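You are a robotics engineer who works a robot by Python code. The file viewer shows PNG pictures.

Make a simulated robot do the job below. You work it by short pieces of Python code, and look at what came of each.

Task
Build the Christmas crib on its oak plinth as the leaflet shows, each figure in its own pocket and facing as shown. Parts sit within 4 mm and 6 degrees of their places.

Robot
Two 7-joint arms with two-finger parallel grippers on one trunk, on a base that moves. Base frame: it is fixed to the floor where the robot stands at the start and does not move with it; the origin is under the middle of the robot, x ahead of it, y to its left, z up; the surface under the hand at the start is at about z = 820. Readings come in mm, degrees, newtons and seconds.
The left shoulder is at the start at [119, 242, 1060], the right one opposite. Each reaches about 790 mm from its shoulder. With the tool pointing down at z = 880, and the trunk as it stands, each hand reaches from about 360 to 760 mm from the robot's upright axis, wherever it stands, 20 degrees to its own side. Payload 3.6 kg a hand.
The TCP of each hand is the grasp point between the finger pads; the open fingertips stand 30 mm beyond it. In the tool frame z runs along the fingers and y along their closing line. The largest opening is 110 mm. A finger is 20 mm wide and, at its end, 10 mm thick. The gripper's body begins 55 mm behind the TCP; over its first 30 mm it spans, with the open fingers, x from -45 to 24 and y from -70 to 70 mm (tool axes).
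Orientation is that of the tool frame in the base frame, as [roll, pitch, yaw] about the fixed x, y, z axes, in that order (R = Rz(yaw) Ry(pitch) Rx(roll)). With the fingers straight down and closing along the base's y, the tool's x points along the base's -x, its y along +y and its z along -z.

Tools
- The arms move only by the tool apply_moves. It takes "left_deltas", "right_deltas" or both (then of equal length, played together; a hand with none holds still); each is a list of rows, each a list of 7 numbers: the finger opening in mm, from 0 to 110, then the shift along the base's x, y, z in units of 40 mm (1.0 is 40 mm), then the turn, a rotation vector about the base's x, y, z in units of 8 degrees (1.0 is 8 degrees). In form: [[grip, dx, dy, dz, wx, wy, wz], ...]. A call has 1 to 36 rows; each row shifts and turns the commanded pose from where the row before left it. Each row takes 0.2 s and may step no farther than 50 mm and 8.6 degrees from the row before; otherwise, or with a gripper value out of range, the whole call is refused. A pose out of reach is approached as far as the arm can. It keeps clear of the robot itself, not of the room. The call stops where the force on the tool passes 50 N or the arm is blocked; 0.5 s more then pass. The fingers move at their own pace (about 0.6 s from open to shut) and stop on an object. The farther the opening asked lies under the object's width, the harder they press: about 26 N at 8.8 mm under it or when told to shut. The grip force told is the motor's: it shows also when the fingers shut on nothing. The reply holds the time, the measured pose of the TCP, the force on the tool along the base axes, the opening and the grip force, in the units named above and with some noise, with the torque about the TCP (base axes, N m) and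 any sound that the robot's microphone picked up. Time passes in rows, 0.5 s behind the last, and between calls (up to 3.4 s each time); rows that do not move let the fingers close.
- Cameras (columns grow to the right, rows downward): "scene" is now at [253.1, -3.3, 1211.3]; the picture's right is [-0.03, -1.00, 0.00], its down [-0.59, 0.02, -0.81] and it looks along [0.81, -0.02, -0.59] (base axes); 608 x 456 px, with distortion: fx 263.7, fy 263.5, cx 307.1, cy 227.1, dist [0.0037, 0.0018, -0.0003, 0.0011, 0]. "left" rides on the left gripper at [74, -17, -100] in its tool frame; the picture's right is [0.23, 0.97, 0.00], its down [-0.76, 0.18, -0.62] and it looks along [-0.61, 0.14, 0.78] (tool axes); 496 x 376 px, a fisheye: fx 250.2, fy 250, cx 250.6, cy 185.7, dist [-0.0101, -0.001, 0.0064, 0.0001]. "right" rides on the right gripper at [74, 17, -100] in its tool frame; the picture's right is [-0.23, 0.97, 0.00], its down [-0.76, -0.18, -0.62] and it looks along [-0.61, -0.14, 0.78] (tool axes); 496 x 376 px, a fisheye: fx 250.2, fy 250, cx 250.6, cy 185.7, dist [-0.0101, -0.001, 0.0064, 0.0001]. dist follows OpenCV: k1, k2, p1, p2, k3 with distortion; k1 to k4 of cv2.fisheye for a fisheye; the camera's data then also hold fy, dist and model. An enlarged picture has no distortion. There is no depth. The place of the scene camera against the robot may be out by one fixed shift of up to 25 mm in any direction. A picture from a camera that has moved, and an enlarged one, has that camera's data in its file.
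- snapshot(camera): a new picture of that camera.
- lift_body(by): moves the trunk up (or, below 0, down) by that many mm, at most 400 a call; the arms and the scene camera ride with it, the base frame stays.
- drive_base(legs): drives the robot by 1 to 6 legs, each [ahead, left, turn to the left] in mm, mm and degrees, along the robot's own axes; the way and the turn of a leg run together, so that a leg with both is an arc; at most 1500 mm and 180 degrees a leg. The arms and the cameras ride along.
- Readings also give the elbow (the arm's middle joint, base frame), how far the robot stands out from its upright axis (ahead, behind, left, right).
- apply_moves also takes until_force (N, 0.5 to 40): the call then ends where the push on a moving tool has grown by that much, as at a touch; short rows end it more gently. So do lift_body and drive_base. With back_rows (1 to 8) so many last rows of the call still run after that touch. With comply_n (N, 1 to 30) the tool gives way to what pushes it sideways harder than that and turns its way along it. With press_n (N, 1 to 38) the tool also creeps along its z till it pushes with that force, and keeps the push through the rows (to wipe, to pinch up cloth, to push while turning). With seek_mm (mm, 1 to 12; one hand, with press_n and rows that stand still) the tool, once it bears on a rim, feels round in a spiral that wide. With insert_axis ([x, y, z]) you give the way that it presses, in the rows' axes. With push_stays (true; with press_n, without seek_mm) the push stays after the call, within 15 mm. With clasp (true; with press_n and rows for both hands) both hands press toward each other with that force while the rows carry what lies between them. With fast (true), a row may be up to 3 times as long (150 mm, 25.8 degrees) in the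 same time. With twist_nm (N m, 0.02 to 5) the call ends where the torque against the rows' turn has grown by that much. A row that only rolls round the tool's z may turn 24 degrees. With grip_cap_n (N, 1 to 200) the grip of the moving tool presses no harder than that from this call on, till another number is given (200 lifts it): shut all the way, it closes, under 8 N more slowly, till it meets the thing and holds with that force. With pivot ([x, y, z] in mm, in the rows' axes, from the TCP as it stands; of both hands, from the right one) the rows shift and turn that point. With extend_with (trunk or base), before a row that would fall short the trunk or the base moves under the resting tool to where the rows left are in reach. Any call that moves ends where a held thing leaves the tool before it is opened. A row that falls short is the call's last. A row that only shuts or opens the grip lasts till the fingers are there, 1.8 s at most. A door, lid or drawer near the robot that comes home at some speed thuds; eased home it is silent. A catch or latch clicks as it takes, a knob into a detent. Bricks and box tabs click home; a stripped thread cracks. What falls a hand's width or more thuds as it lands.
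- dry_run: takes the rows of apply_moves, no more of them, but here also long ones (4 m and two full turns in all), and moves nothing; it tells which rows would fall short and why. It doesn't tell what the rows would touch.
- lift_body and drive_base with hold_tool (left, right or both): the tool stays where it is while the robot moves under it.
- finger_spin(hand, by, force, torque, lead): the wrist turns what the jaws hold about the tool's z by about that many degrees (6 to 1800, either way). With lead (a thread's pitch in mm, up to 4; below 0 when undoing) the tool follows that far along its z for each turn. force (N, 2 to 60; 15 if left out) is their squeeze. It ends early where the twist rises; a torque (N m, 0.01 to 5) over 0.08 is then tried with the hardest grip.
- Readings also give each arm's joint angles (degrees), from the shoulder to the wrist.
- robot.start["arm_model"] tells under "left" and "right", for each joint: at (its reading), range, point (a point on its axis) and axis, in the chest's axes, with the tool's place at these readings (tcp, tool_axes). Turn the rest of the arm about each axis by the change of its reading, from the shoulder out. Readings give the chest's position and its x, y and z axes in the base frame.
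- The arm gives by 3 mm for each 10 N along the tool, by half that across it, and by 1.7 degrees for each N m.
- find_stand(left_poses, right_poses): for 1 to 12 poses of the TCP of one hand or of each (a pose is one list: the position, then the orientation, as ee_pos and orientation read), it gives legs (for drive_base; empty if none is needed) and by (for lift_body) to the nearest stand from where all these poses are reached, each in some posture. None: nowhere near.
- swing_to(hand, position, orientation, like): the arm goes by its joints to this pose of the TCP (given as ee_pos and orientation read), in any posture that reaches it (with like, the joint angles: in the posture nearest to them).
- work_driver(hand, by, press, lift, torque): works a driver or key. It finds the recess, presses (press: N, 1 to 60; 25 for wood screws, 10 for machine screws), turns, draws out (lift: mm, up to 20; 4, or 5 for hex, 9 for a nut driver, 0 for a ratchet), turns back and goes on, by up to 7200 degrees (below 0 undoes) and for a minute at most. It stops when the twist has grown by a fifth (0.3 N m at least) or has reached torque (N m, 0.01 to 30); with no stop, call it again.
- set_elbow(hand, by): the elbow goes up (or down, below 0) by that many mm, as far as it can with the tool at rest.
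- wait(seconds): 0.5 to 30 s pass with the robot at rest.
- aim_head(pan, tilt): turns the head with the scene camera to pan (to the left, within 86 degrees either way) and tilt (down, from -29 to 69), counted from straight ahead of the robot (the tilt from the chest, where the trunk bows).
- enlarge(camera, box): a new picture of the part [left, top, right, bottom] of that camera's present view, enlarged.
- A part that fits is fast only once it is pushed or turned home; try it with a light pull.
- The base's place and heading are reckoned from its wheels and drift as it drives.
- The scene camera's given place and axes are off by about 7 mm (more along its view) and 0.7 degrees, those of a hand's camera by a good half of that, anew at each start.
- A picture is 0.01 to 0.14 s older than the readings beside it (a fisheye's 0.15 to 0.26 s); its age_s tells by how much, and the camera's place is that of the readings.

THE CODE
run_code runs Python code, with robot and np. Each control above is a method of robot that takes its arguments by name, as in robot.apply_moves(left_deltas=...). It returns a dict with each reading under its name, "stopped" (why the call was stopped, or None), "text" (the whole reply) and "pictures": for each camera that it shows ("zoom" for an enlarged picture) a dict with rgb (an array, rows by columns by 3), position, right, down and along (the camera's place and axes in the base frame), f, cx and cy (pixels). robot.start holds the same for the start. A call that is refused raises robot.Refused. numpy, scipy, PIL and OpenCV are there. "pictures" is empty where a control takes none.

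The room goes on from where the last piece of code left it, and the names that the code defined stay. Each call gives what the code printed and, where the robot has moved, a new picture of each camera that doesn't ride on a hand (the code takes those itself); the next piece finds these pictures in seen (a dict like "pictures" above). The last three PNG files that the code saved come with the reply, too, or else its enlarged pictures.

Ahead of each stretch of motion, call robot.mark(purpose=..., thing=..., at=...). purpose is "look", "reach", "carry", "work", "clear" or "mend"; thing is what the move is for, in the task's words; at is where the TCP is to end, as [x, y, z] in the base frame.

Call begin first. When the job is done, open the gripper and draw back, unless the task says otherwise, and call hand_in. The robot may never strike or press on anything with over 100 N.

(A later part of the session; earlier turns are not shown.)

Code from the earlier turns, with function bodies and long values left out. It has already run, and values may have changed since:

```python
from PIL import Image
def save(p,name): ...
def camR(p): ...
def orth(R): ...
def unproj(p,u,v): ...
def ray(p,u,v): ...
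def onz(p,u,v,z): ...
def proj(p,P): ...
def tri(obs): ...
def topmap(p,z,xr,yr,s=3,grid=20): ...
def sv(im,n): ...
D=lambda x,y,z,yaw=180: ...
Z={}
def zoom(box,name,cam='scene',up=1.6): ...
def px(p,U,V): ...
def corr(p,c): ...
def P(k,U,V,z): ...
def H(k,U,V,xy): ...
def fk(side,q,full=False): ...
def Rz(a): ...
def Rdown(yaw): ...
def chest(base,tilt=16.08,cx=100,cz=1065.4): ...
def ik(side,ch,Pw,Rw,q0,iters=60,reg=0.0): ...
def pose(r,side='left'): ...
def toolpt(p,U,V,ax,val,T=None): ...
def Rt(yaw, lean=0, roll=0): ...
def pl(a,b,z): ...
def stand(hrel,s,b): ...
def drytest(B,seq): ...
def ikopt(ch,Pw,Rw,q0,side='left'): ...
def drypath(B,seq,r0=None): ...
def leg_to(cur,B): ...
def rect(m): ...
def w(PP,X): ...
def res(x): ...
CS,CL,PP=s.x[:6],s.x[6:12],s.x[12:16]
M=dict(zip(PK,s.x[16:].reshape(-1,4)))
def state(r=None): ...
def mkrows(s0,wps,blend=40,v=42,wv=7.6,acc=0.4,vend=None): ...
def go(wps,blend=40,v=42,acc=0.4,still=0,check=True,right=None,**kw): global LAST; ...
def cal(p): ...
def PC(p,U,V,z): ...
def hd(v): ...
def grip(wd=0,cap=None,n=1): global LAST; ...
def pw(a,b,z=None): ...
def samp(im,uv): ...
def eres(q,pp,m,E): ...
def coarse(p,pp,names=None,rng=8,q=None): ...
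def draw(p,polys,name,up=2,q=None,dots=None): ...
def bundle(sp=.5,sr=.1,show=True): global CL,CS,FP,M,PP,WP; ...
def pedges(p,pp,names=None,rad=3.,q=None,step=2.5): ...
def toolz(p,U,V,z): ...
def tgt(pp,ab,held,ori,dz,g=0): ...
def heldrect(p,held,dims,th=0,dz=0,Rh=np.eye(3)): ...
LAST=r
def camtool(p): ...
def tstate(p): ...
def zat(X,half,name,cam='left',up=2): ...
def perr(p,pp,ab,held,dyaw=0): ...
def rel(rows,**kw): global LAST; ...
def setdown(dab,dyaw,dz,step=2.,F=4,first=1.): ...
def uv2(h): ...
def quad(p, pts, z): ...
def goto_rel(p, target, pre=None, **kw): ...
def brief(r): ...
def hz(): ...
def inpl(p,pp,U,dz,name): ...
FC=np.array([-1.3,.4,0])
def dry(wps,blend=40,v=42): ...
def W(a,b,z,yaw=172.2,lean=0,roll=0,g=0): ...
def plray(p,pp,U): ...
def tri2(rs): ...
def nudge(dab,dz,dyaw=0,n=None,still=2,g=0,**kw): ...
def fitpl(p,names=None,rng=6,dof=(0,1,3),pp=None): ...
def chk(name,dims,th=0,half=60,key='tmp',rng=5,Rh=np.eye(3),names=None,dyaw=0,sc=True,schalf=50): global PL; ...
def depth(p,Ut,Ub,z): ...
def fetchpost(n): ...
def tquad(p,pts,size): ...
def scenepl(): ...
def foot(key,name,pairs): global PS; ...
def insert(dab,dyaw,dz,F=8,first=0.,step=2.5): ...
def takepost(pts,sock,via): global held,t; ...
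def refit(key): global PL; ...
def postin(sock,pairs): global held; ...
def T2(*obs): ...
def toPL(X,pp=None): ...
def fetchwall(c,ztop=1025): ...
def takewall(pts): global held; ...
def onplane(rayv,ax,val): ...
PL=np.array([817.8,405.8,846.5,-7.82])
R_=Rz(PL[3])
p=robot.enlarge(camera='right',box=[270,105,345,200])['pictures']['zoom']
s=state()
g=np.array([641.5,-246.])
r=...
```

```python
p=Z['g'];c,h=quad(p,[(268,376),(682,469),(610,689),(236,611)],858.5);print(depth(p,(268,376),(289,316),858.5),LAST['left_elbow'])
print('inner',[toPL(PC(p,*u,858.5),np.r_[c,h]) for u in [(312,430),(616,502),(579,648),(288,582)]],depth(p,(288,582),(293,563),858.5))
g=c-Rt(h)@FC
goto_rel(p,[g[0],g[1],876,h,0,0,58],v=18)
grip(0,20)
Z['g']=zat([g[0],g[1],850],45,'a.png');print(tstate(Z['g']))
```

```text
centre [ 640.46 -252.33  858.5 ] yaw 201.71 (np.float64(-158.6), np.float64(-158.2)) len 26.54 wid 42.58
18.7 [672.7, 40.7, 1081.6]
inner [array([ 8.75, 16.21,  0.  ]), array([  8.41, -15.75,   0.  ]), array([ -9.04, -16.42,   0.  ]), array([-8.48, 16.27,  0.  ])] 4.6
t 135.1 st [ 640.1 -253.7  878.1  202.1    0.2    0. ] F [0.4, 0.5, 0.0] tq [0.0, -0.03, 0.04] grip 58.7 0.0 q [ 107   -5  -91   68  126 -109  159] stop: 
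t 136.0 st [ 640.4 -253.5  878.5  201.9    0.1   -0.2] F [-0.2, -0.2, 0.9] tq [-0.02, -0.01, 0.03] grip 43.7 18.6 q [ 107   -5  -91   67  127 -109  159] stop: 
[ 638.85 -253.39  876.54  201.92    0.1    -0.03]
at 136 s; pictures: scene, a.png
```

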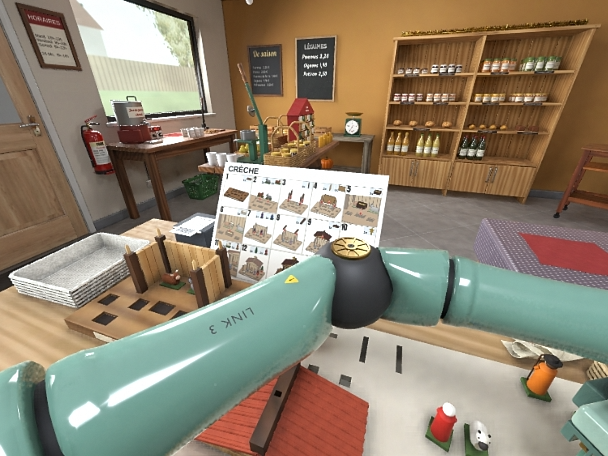

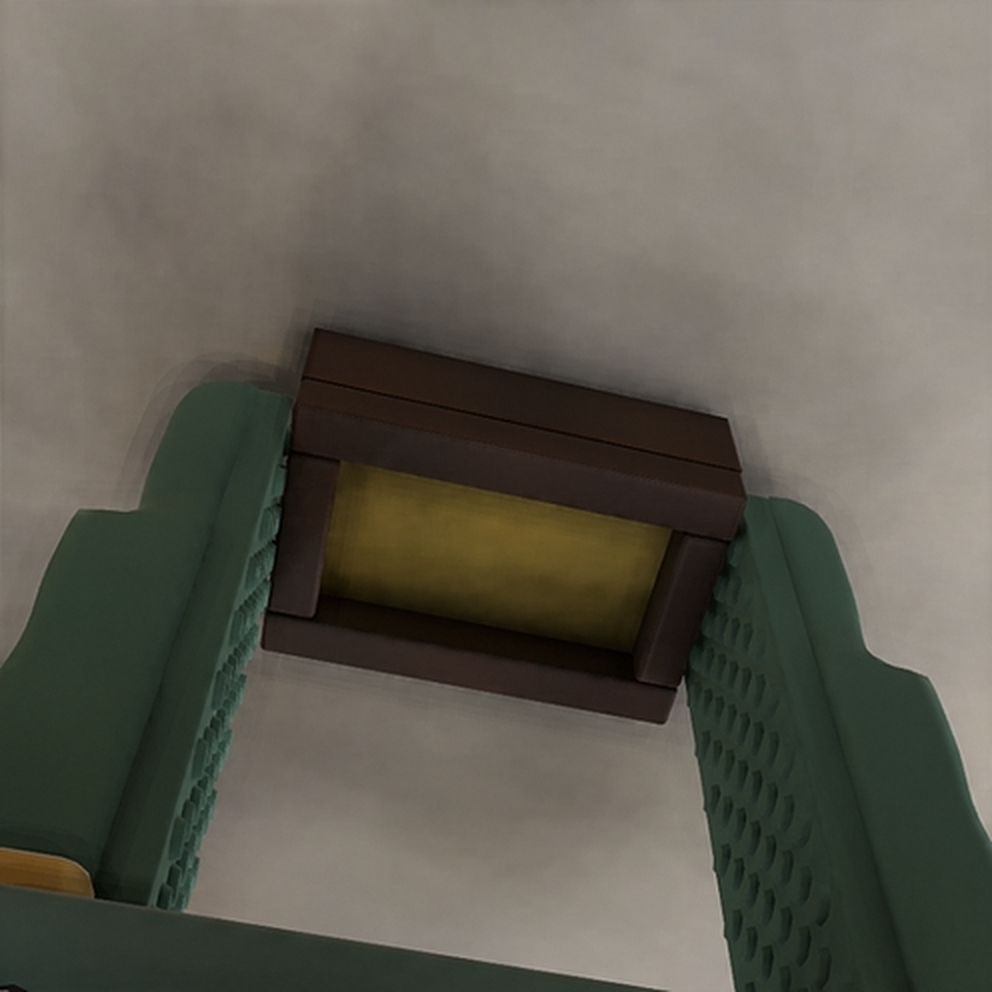

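```python
p=Z['g']
def zfor(p,U1,U2,L):
    zc=(p['tool'][1].T@(cal(p)['position']-p['tool'][0]))[2];return zc-zc*L/np.linalg.norm(toolz(p,*U1,0)-toolz(p,*U2,0))
z=zfor(p,(294,406),(748,499),43.7);q=np.array([toolz(p,*u,z) for u in [(294,406),(748,499),(667,724),(261,648)]]);print(q)
zb=zfor(p,(315,327),(727,419),43.7);print(toolz(p,315,327,zb),toolz(p,727,419,zb))
held=np.r_[q.mean(0)[:2],z+19.2];t=tgt(PL,M['manger'],held,(172.2,0,0),8);print(held,np.array(t));s=state()
robot.mark(purpose='carry',thing='manger',at=[float(t[0]),float(t[1]),882])
r=go([[s[0],s[1],975,s[3]-1,0,0,0],W(-55,-330,975,180),W(-58,-60,950,173),[t[0]-3,t[1],925,172.2,0,0,0],t],blend=[45,60,30,15],still=2,acc=.3)
if r and not r['stopped']: chk('manger',(27.4,43.7),0,half=50,key='h',schalf=60)
```

```text
[[ 10.75 -21.8   21.93]
 [ 11.25  21.9   21.93]
 [-16.03  22.04  21.93]
 [-16.27 -21.63  21.93]]
[ 11.45 -21.9   39.59] [11.48 21.8  39.59]
[-2.57  0.13 41.13] [788.45 408.04 895.88 172.2    0.     0.     0.  ]
t 140.8 st [788.2 409.6 894.7 172.3   0.2   0.1] F [0.0, -0.1, -0.3] tq [0.0, 0.0, -0.01] grip 43.7 18.3 q [ 117  106  -94  108  130 -120   64] stop: 
wide [815.32 405.94 846.8   -7.85] 183 0.24
near [815.51 406.21 846.8   -7.85] 67 0.18
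move [ 0.2   1.04 -6.39] in plinth axes [ 0.06  1.06 -6.39] tool yaw 172.24 plinth yaw -7.85
at 141 s; pictures: scene, a.png, b.png
```

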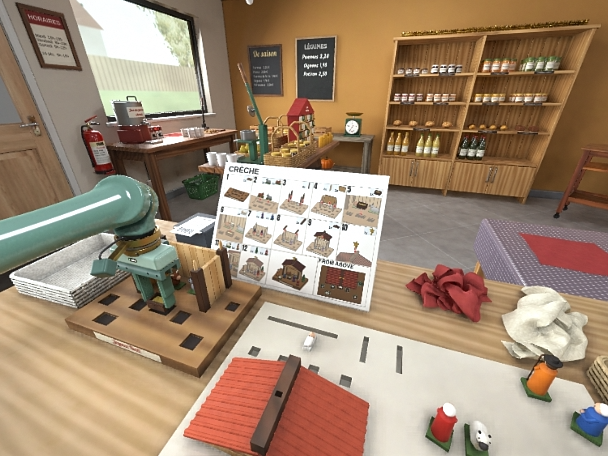

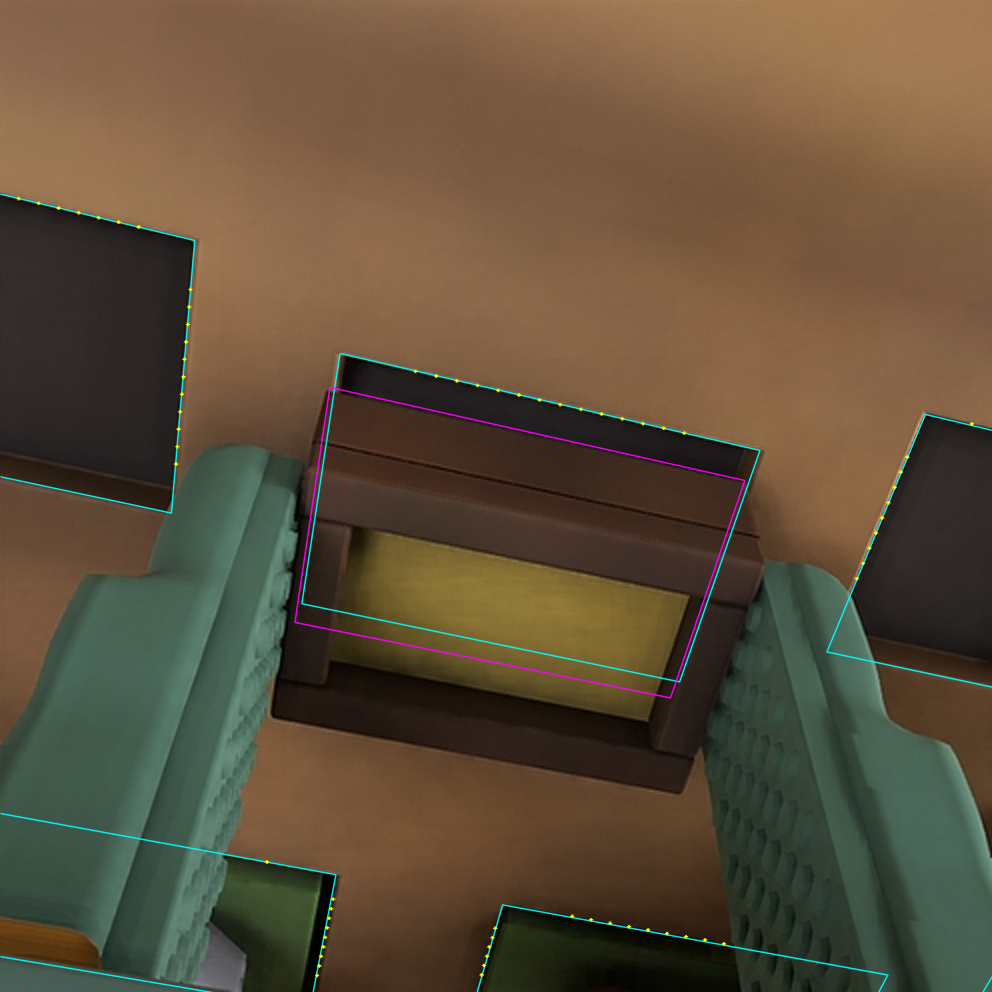

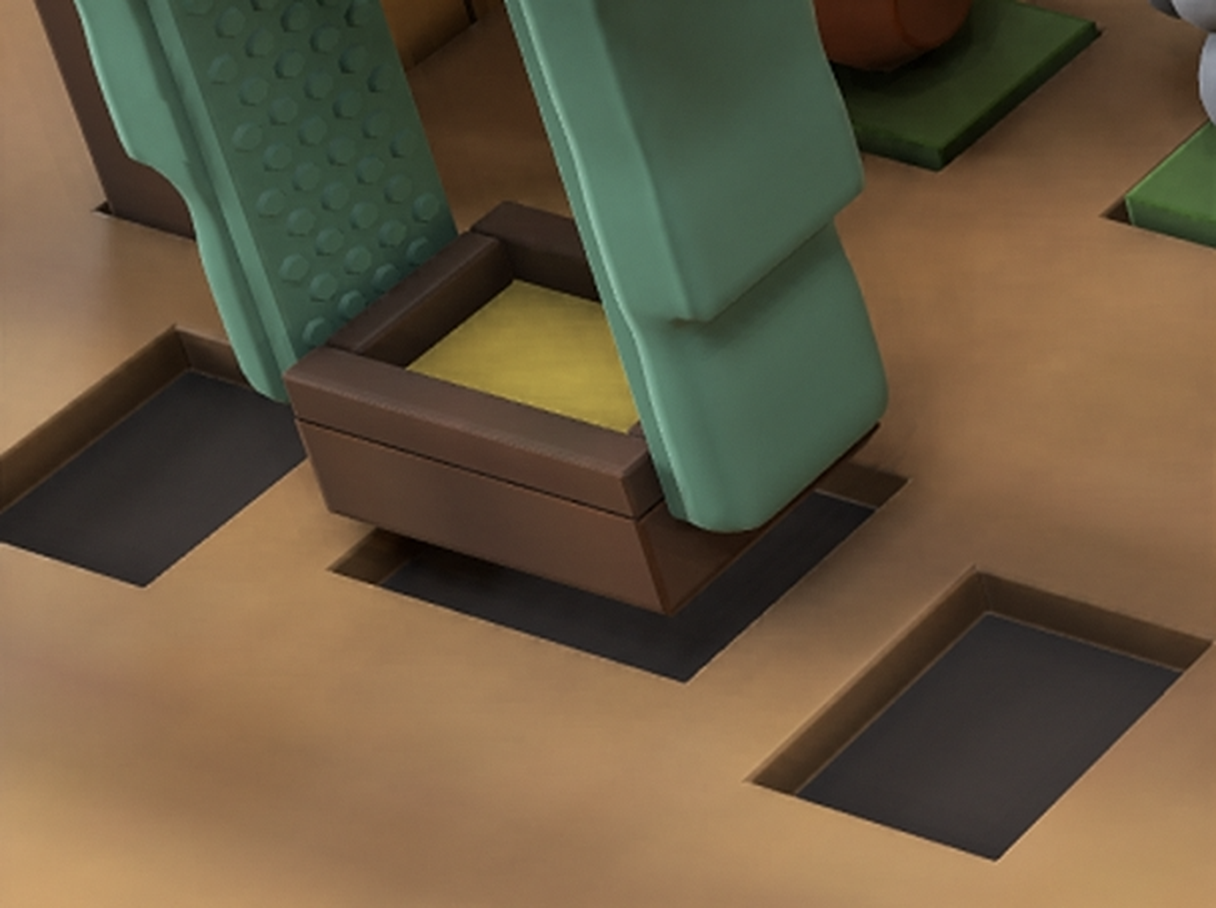

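```python
def putin(name,pairs,half_a,dyaw=0,depth=7,F=4):
    f=foot('h',name,pairs);c=f.mean(0)+[half_a,0,0];print('foot centre',c,'edge angle',round(hd(f[1]-f[0])-90,2))
    if np.abs(c[:2]).max()>4: return
    return insert(-c[:2],dyaw,c[2]+depth,first=max(0,c[2]-4),F=F,step=2)
putin('manger',[((329,388),(667,613)),((745,480),(329,512))],13.7)
Z['tmp']=zat(w(PP,[-27,0,10]),60,'b.png','scene')
Z['bb']=zat([765,95,845],40,'a.png','scene')
```

```text
scene wide [813.64 402.49 848.04  -7.91] 229 0.18
scene near [813.54 402.2  848.04  -7.91]
[-14.52 -22.85   8.98] 0.11 tool [ 11.91 -21.65  38.58]
[-14.66  20.25   8.53] 0.07 tool [11.99 21.45 38.83]
foot centre [-0.89 -1.3   8.76] edge angle 0.19
t 143.2 st [788.7 410.5 881.2 172.3   0.2   0. ] F [-0.6, 0.4, 2.5] tq [0.05, -0.01, -0.02] grip 43.7 18.2 q [ 117  106  -96  107  127 -116   61] stop: stopped in row 8 (left hand): the force on the tool changed by as much as was asked; the commanded pose now li
sank 13.8
at 143 s; pictures: scene, b.png, a.png
```

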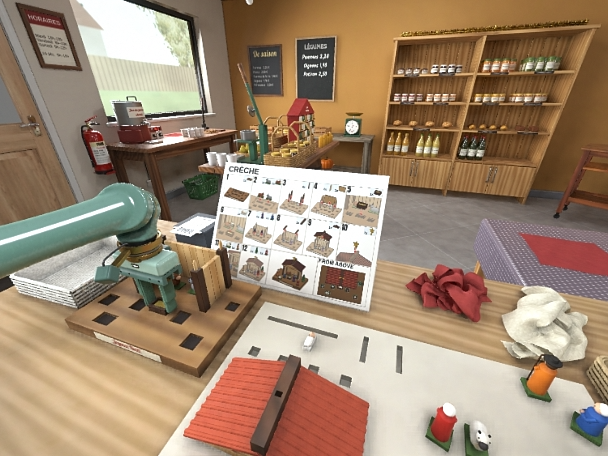

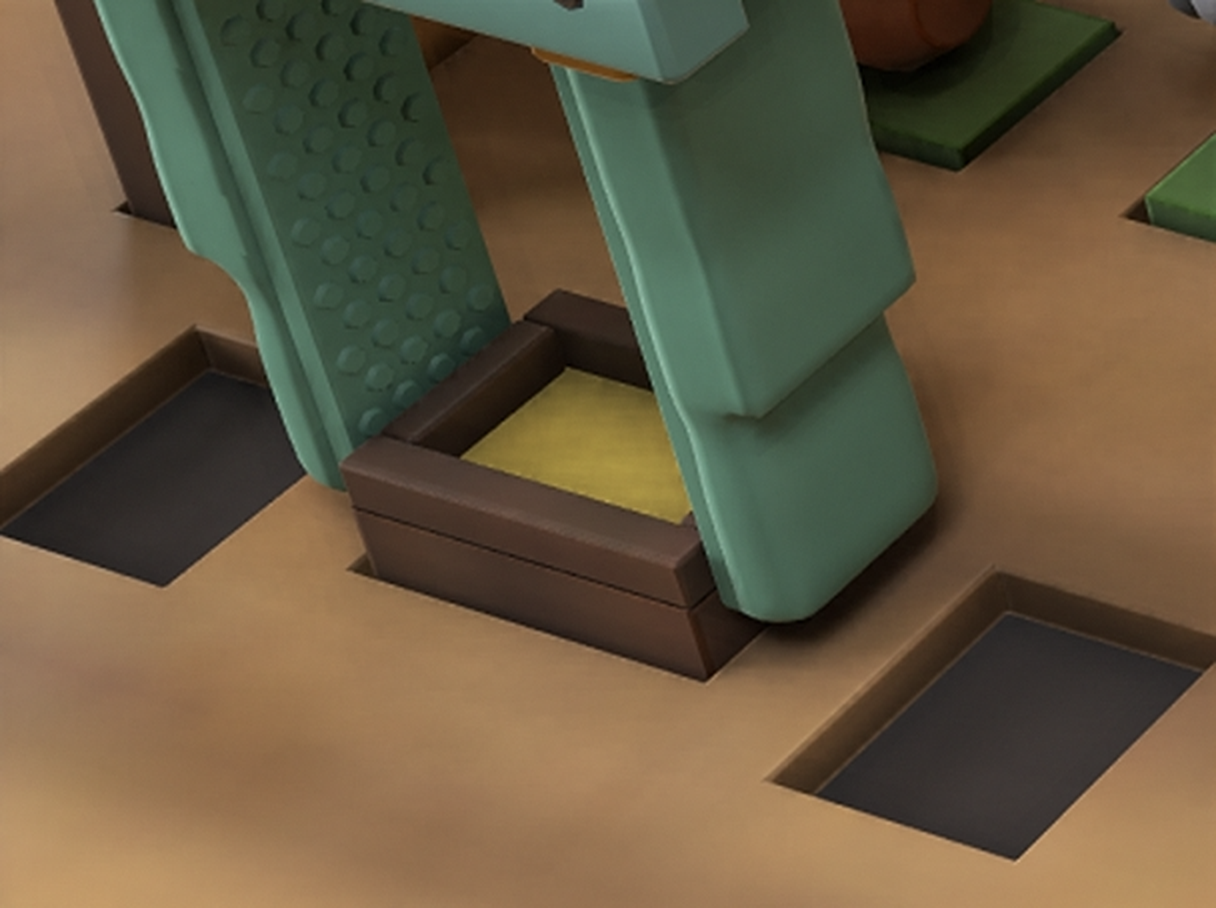

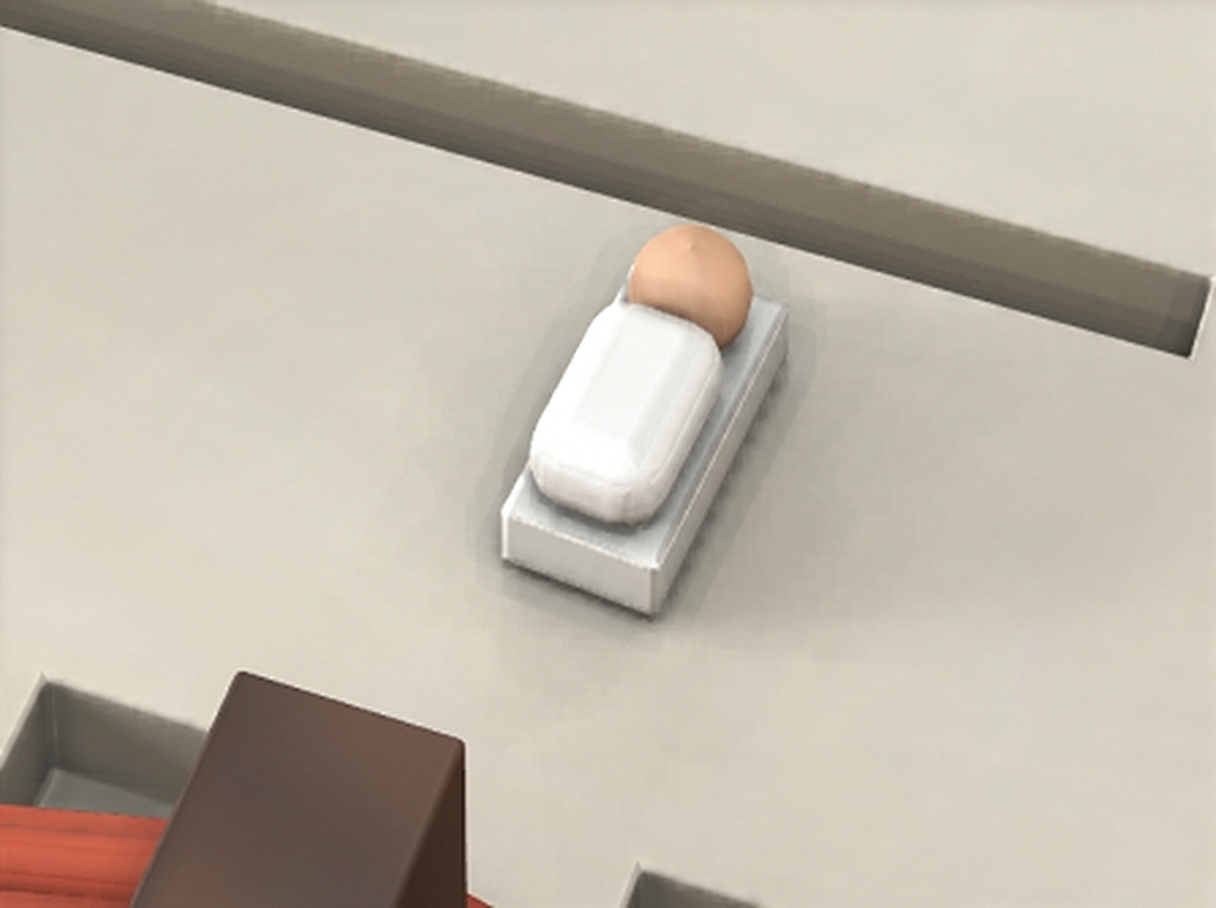

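```python
q=np.array([PC('bb',*u,843) for u in [(503,512),(656,568),(787,304)]]);cb=(q[0]+q[2])/2;hb=hd(q[2]-q[1]);print(cb,hb,np.linalg.norm(q[1]-q[0]),np.linalg.norm(q[2]-q[1]),depth(Z['bb'],(656,568),(653,614),843))
q2=np.array([PC('p3',*u,843) for u in [(456,579),(447,692),(399,692)]]);print(q2,(q2[0]+q2[2])/2)
cb=(q2[0]+q2[2])/2*.6+(cb+[3,2,0])*.4;print(cb)
s=state();robot.mark(purpose='clear',thing='manger',at=[float(s[0]),float(s[1]),950]);grip(56)
g=cb[:2]+4.5*uv2(hb+180)-(Rt(hb+180)@FC)[:2];robot.mark(purpose='reach',thing='child',at=[*map(float,g),875])
r=go([[s[0],s[1],925,172.2,0,0,56],W(-58,-30,945,171,g=45),W(-50,-140,950,168,g=32),[g[0],g[1],945,hb+180,0,0,30],[g[0],g[1],879,hb+180,0,0,28]],blend=[18,25,40,30],still=2,acc=.3)
if r: Z['g']=zat([g[0],g[1],848],35,'a.png');print(tstate(Z['g']));Z['gs']=zat([g[0]-3,g[1]-2,848],35,'b.png','scene')
```

```text
[771.66  93.03 843.  ] -12.479470510014838 14.614133415588029 30.720375809881535 6.0
[[757.48 103.88 843.  ]
 [788.05  96.31 843.  ]
 [784.17  82.66 843.  ]] [770.82  93.27 843.  ]
[772.36  93.98 843.  ]
t 143.8 st [789.5 410.1 880.9 172.3   0.1   0. ] F [-0.3, -0.1, -0.9] tq [-0.02, -0.01, -0.01] grip 55.7 0.1 q [ 116  106  -96  107  127 -116   61] stop: 
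t 147.1 st [766.4  97.6 880.  167.5   0.    0.2] F [0.4, 1.2, 0.2] tq [0.04, -0.01, 0.0] grip 27.8 0.1 q [  99   62  -80  116  128 -116  109] stop: 
[765.61  96.03 880.51 167.48  -0.02   0.25]
at 147 s; pictures: scene, a.png, b.png
```

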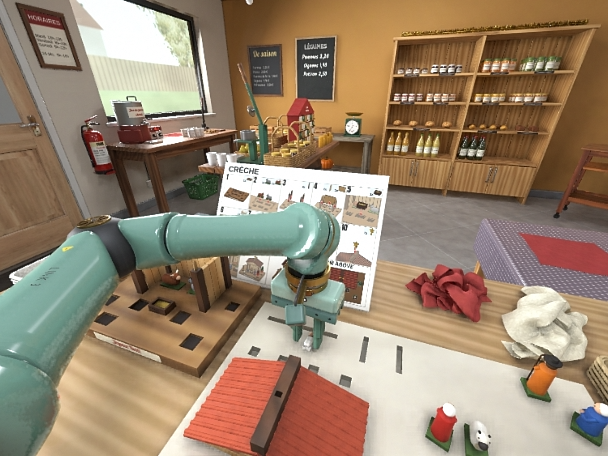

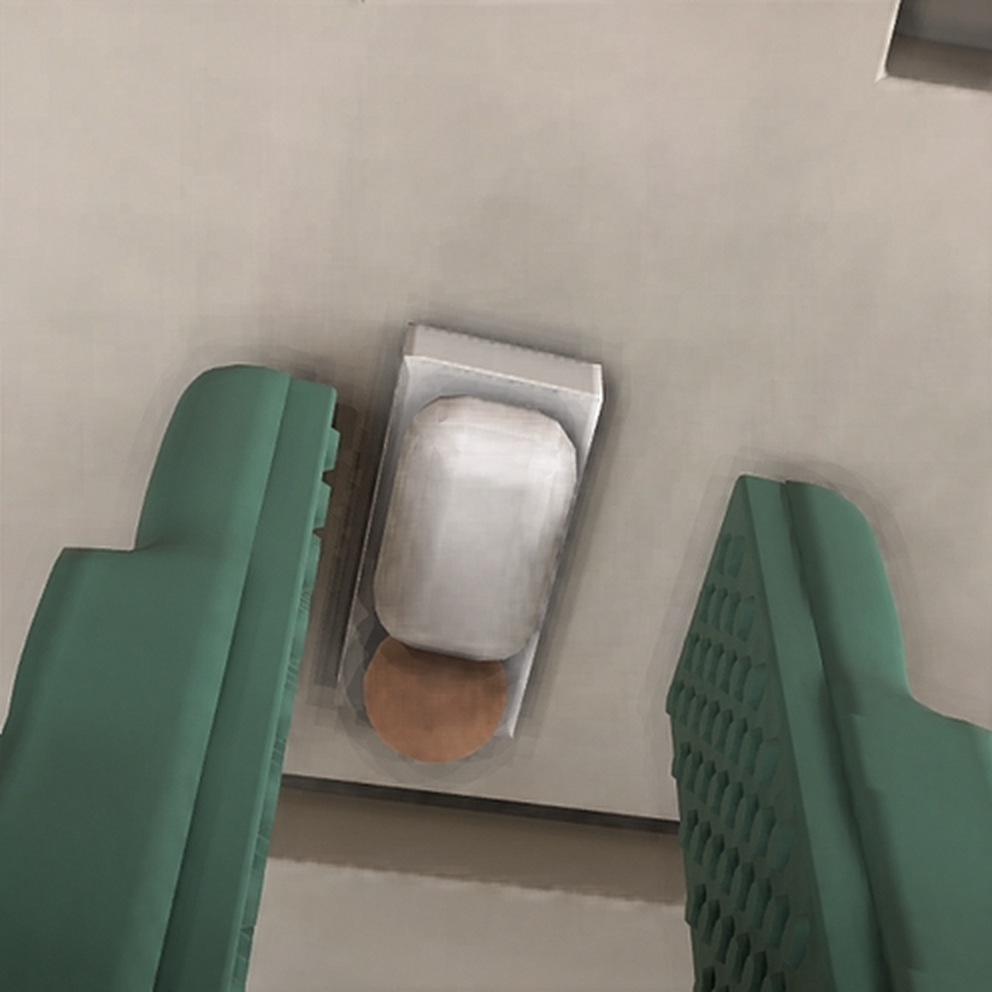

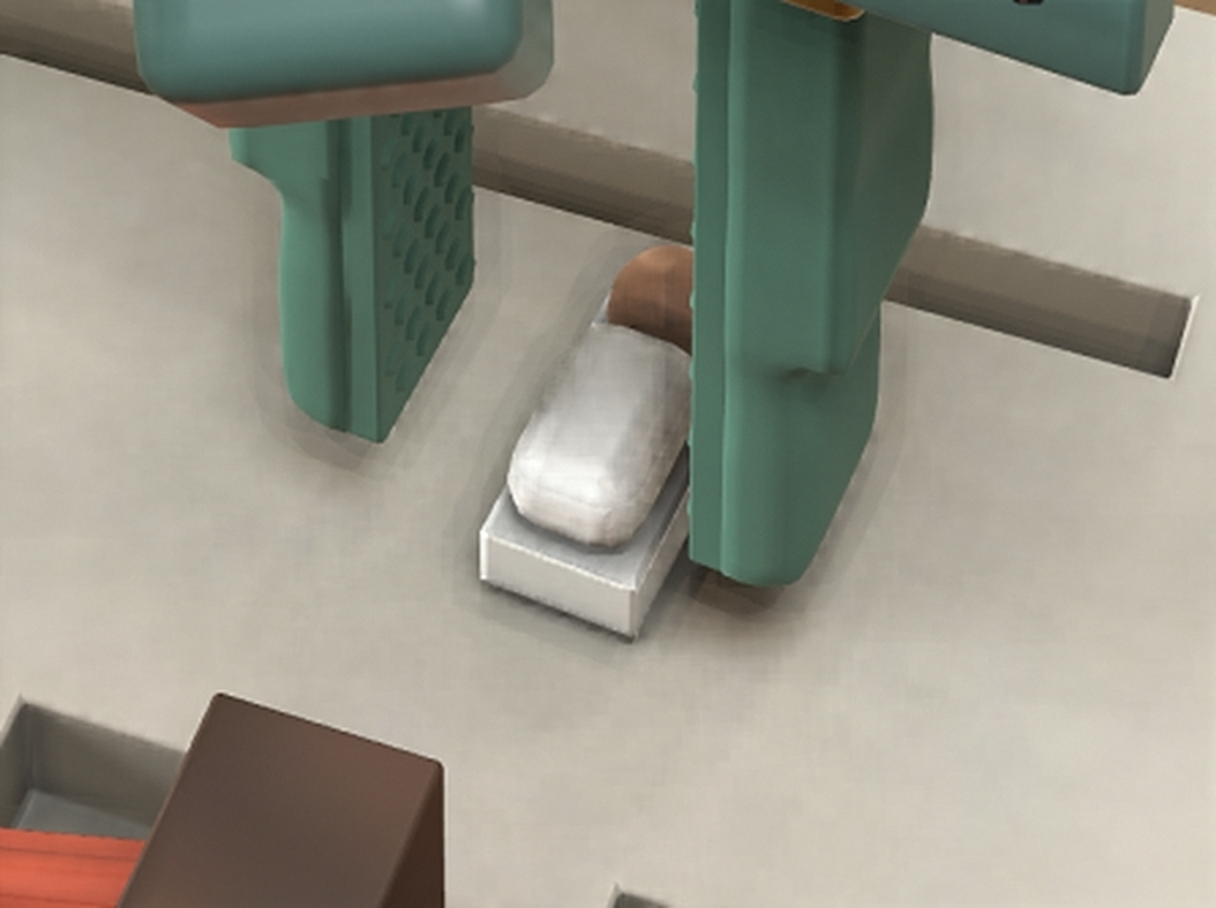

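```python
p=Z['g'];ps=Z['gs'];T,R=p['tool']
def tt(a,b): X,e=T2(('g',*a),('gs',*b));return R.T@(X-T),e
print('tips',tt((337,388),(692,560)),tt((744,474),(382,442)),tt((667,709),(473,287)))
print('base',tt((405,355),(637,590)),tt((602,397),(481,534)),'bottom',tt((411,323),(634,637)),tt((600,365),(484,579)))
for z in (36,38,40):
    q=np.array([toolz(p,*u,z) for u in [(405,355),(602,397),(513,737),(337,703)]]);print(z,q.mean(0),np.linalg.norm(q[0]-q[1]).round(2),np.linalg.norm(q[2]-q[1]).round(2),hd(q[0]-q[3]+q[1]-q[2]).round(2))
```

```text
tips (array([  7.64, -14.18,  31.67]), [0.6, 0.6]) (array([ 6.86, 16.16, 33.03]), [0.3, 0.3]) (array([-17.61,  17.93,  39.64]), [1.0, 1.0])
base (array([ 9.32, -9.77, 35.84]), [0.6, 0.6]) (array([ 8.98,  5.19, 36.79]), [0.7, 0.7]) bottom (array([ 9.27, -9.57, 42.02]), [0.7, 0.7]) (array([ 8.79,  5.15, 42.84]), [0.6, 0.6])
36 [-6.46 -2.74 36.  ] 14.73 30.64 -0.29
38 [-7.54 -2.57 38.  ] 14.94 31.08 -0.29
40 [-8.61 -2.41 40.  ] 15.15 31.52 -0.29
at 147 s; pictures: none, as the robot has not moved
```

```python
d=R@[-1,-3,4.2];rel([[24,*(d*.6)],[20,*(d*.4)]])
grip(0,12)
Z['g']=zat([g[0],g[1],848],35,'a.png');print(tstate(Z['g']));Z['gs']=zat([g[0]-3,g[1]-2,848],35,'b.png','scene')
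```

```text
t 147.8 st [767.1  93.  875.  167.5  -0.1   0.1] F [0.4, 0.2, 0.0] tq [0.03, 0.01, 0.01] grip 19.8 0.0 q [  98   61  -80  116  127 -116  109] stop: 
t 149.1 st [767.4  92.5 875.4 167.5  -0.2   0.1] F [-0.1, 0.0, -0.3] tq [0.0, 0.0, 0.01] grip 12.2 9.0 q [  98   61  -80  116  127 -116  109] stop: 
[767.18  92.85 874.89 167.48  -0.25   0.29]
at 149 s; pictures: scene, a.png, b.png
```

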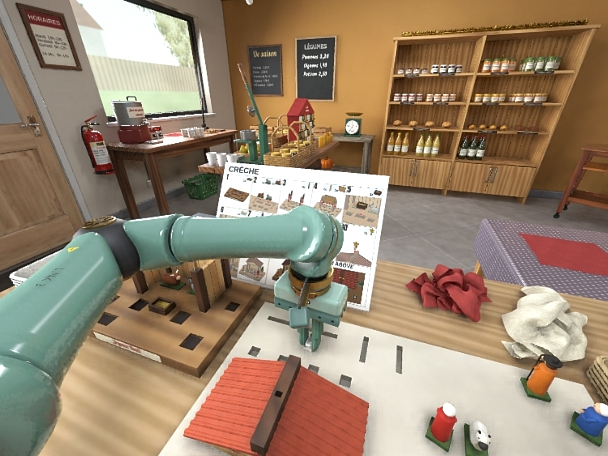

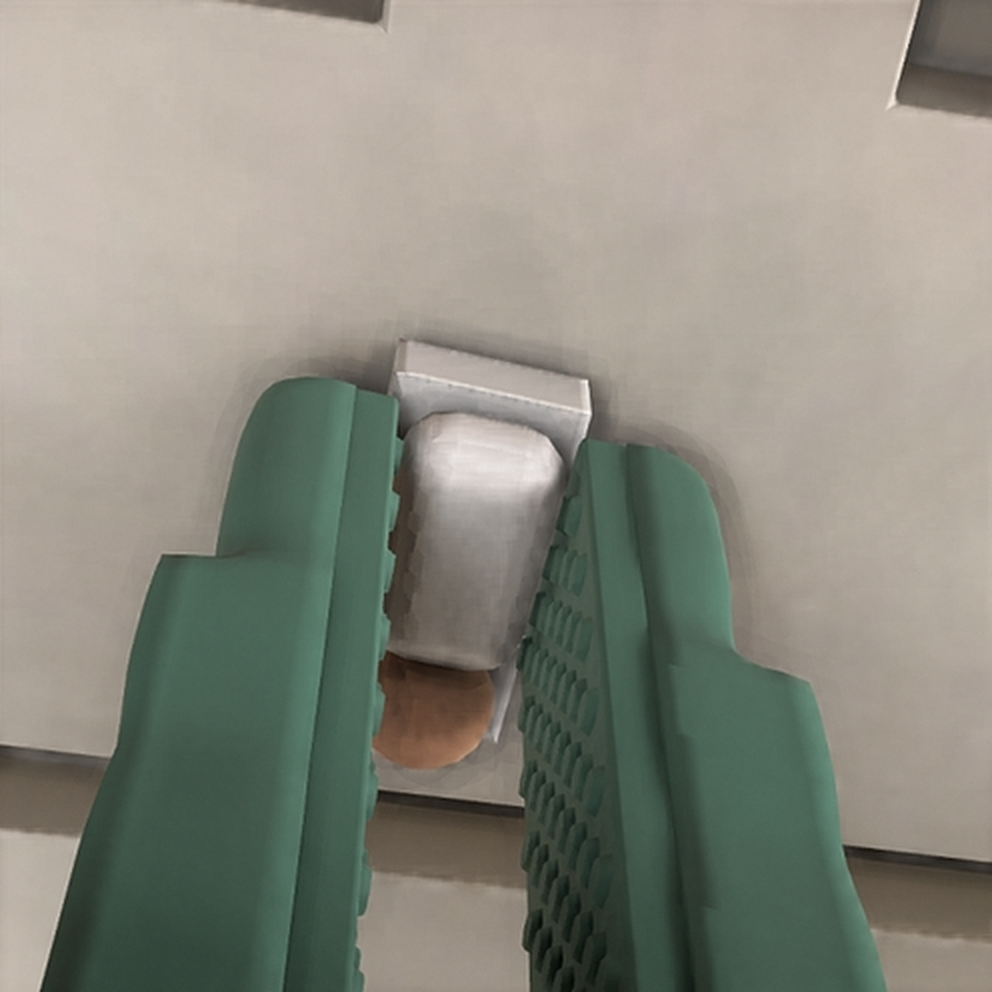

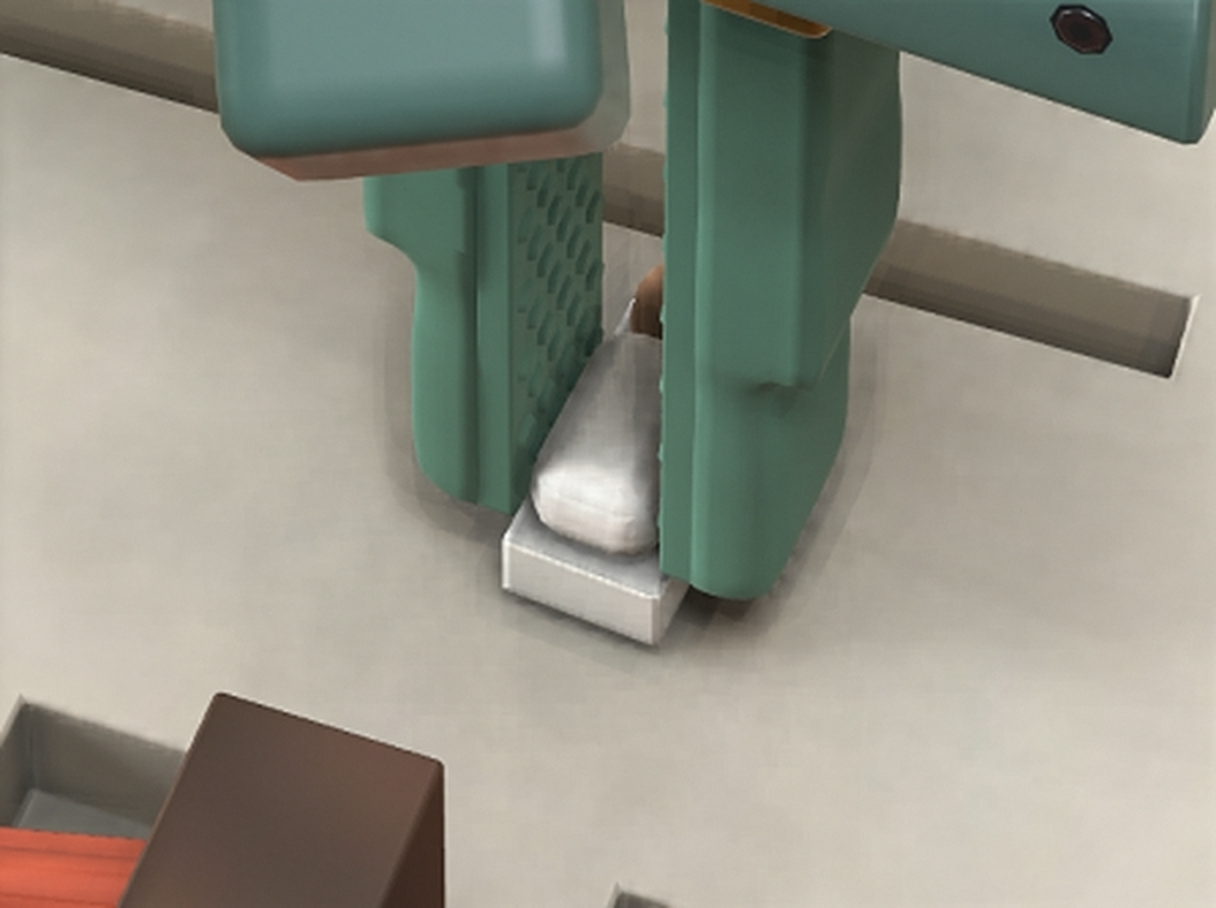

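```python
p=Z['g'];z=30.7;a,b,c=toolz(p,395,372,z),toolz(p,592,414,z),toolz(p,497,742,z);th=hd(b-c);held=np.r_[((a+c)/2)[:2],z+6.];print(held,th,np.linalg.norm(a-b),np.linalg.norm(c-b))
PL=np.array([817,406,846.8,-7.85]);t=tgt(PL,M['manger'],held,(262.15+th,0,0),13+8);print(np.array(t));s=state()
robot.mark(purpose='carry',thing='child',at=[float(t[0]),float(t[1]),892])
r=go([[s[0],s[1],950,s[3]+8,0,0,0],W(-55,-150,955,215),W(-55,-35,950,255),[t[0],t[1],935,t[3],0,0,0],t],blend=[35,40,20,15],still=2,acc=.3)
if r and not r['stopped']:
    d=chk('manger',(30.8,14.7),th,half=40,key='h',schalf=50)
```

```text
[-5.61 -0.07 36.7 ] 0.2146828689842862 15.008098951736875 30.47649419873444
[789.8  404.28 904.5  262.36   0.     0.     0.  ]
t 153.4 st [790.5 405.3 902.7 262.4  -0.2   0. ] F [-0.5, 0.4, -0.4] tq [0.0, -0.02, -0.01] grip 12.1 12.7 q [ 103  105  -82  107  131 -117  153] stop: 
wide [817.69 407.52 845.8   -7.89] 141 0.2
near [817.51 407.61 845.8   -7.89] 26 0.2
move [  0.05   0.63 -19.91] in plinth axes [ -0.04   0.63 -19.91] tool yaw 262.32 plinth yaw -7.89
at 153 s; pictures: scene, a.png, b.png
```

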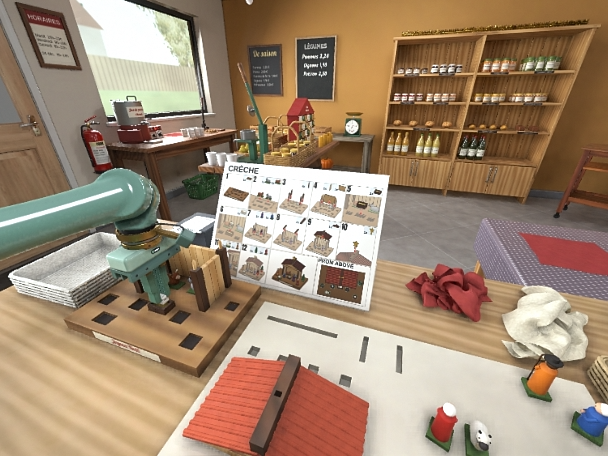

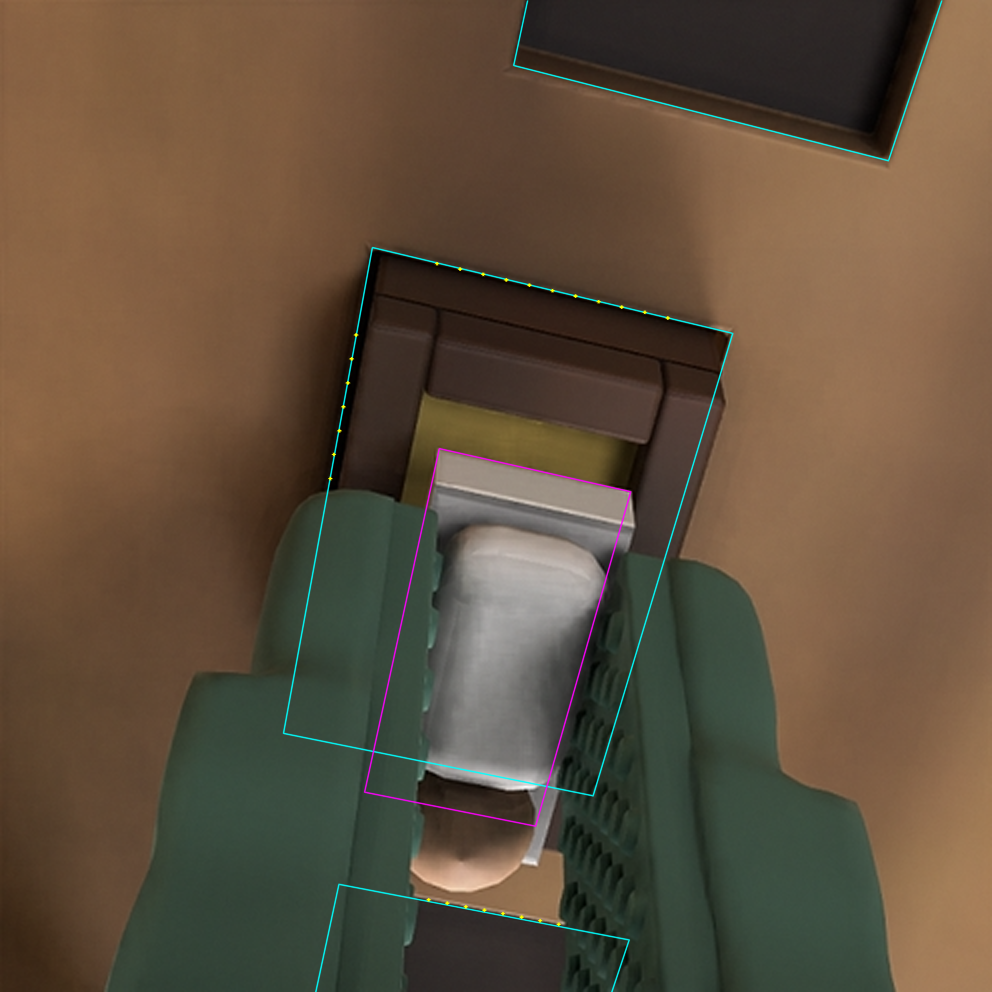

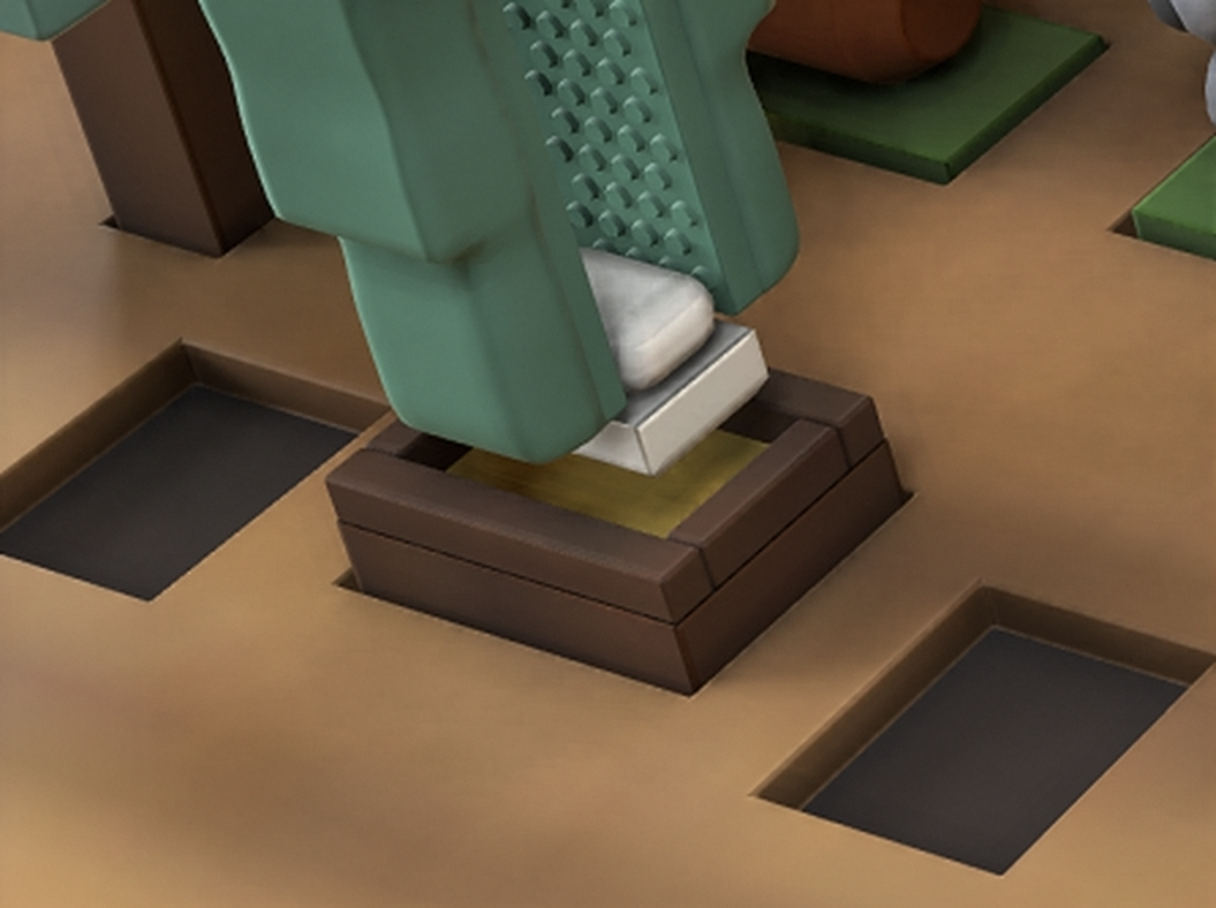

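```python
f=foot('h','manger',[((630,491),(651,474)),((438,449),(769,376)),((648,442),(668,538)),((425,393),(797,418)),((724,403),(662,582)),((371,323),(869,397))])
print('baby end',f[:2].mean(0),'rim end',f[2:4].mean(0),hd(f[1]-f[0]),hd(f[3]-f[2]),hd(f[5]-f[4]))
```

```text
scene wide [813.62 402.54 847.94  -7.89] 231 0.16
scene near [813.39 402.22 847.94  -7.89]
[ -7.15 -16.33  20.34] 0.14 tool [10.06  7.17 36.31]
[  7.64 -16.35  20.22] 0.32 tool [10.13 -7.61 36.43]
[ -8.49 -17.71  13.62] 0.14 tool [11.42  8.52 43.04]
[  8.92 -17.42  13.84] 0.12 tool [11.19 -8.89 42.81]
[-13.35 -21.97  13.68] 0.05 tool [15.66 13.4  42.99]
[ 13.92 -21.69  13.6 ] 0.05 tool [ 15.49 -13.88  43.06]
baby end [  0.24 -16.34  20.28] rim end [  0.21 -17.56  13.73] -0.08292856856734966 0.9596030910444132 0.5786656258401713
at 153 s; pictures: 665_zoom.png
```

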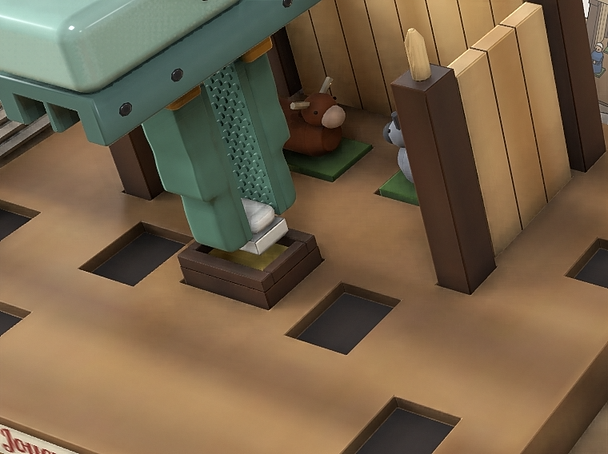

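```python
insert((0,.6),.4,14.5,first=2.5,F=3,step=1.7)
Z['tmp']=zat(w(PP,[-27,0,15]),50,'b.png','scene')
```

```text
t 155.8 st [789.3 403.6 894.  262.9   0.1  -0.1] F [-0.4, -0.1, -0.5] tq [0.0, -0.01, -0.02] grip 12.1 12.6 q [ 102  105  -83  108  130 -114  152] stop: stopped in row 10 (left hand): the force on the tool changed by as much as was asked; the commanded pose now l
sank 9.0
at 156 s; pictures: scene, b.png
```

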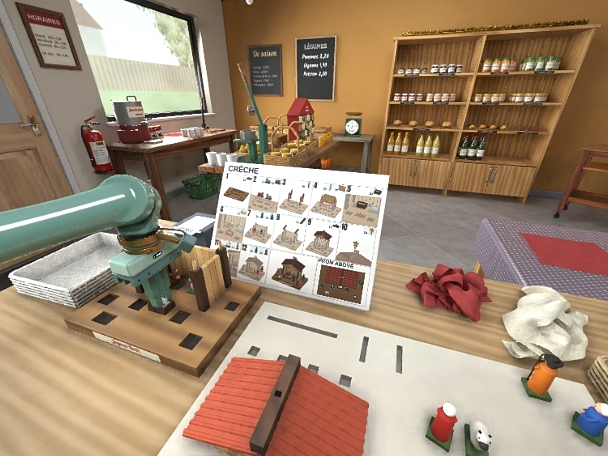

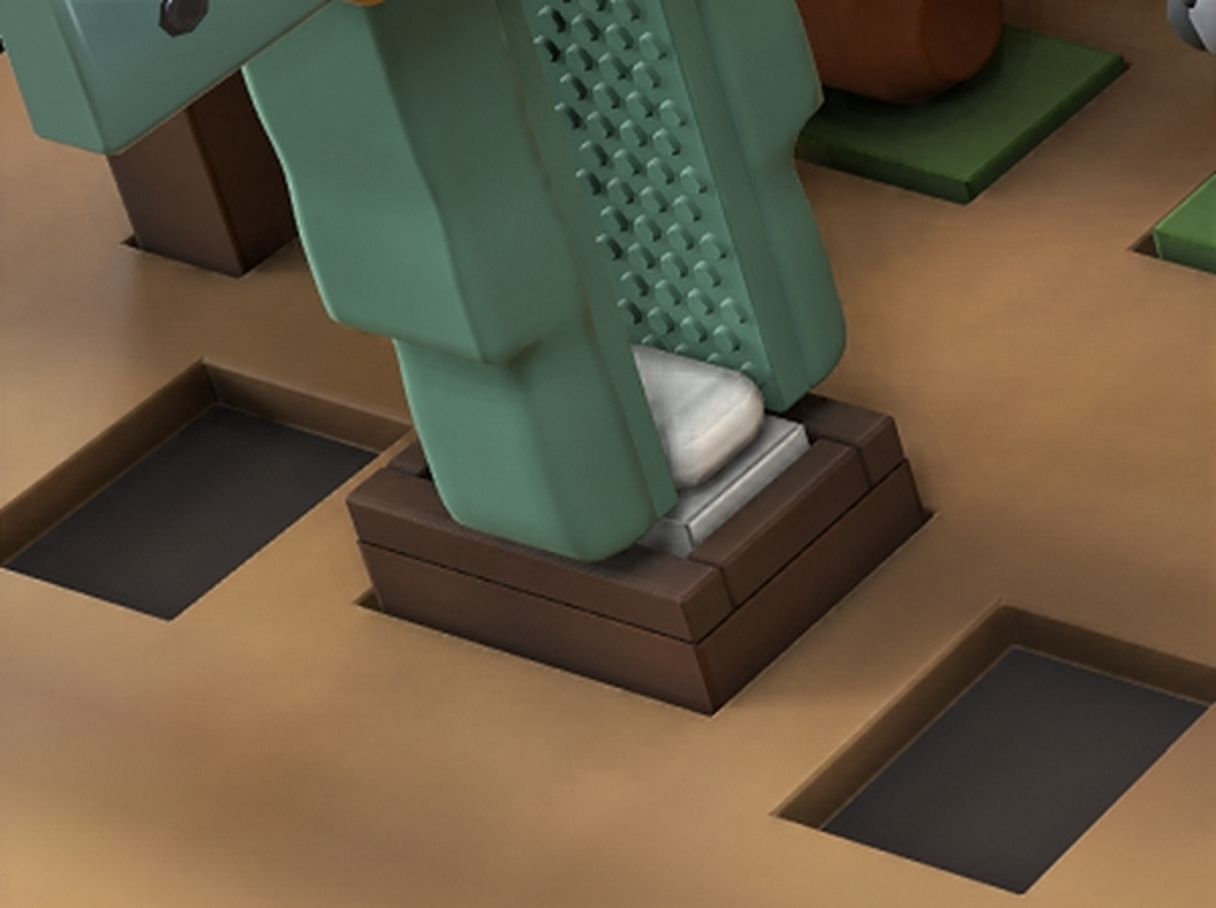

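```python
Z['ms']=zoom([508,350,608,446],'a.png','scene',2)
p=Z['rm'];print([PC(p,*u,843.5) for u in [(367,661),(498,655),(499,735),(362,776)]],'manger',np.mean([PC(p,*u,858.5) for u in [(441,262),(564,333),(431,514),(315,457)]],0))
print('shep',[PC(p,*u,843.5) for u in [(604,731),(722,678),(778,768)]])
```

```text
[array([ 687.74, -296.14,  843.5 ]), array([ 704.66, -274.76,  843.5 ]), array([ 722.26, -285.99,  843.5 ]), array([ 711.84, -314.34,  843.5 ])] manger [ 637.21 -247.6   858.5 ]
shep [array([ 736.26, -268.58,  843.5 ]), array([ 740.83, -242.71,  843.5 ]), array([ 769.74, -245.65,  843.5 ])]
at 156 s; pictures: a.png
```

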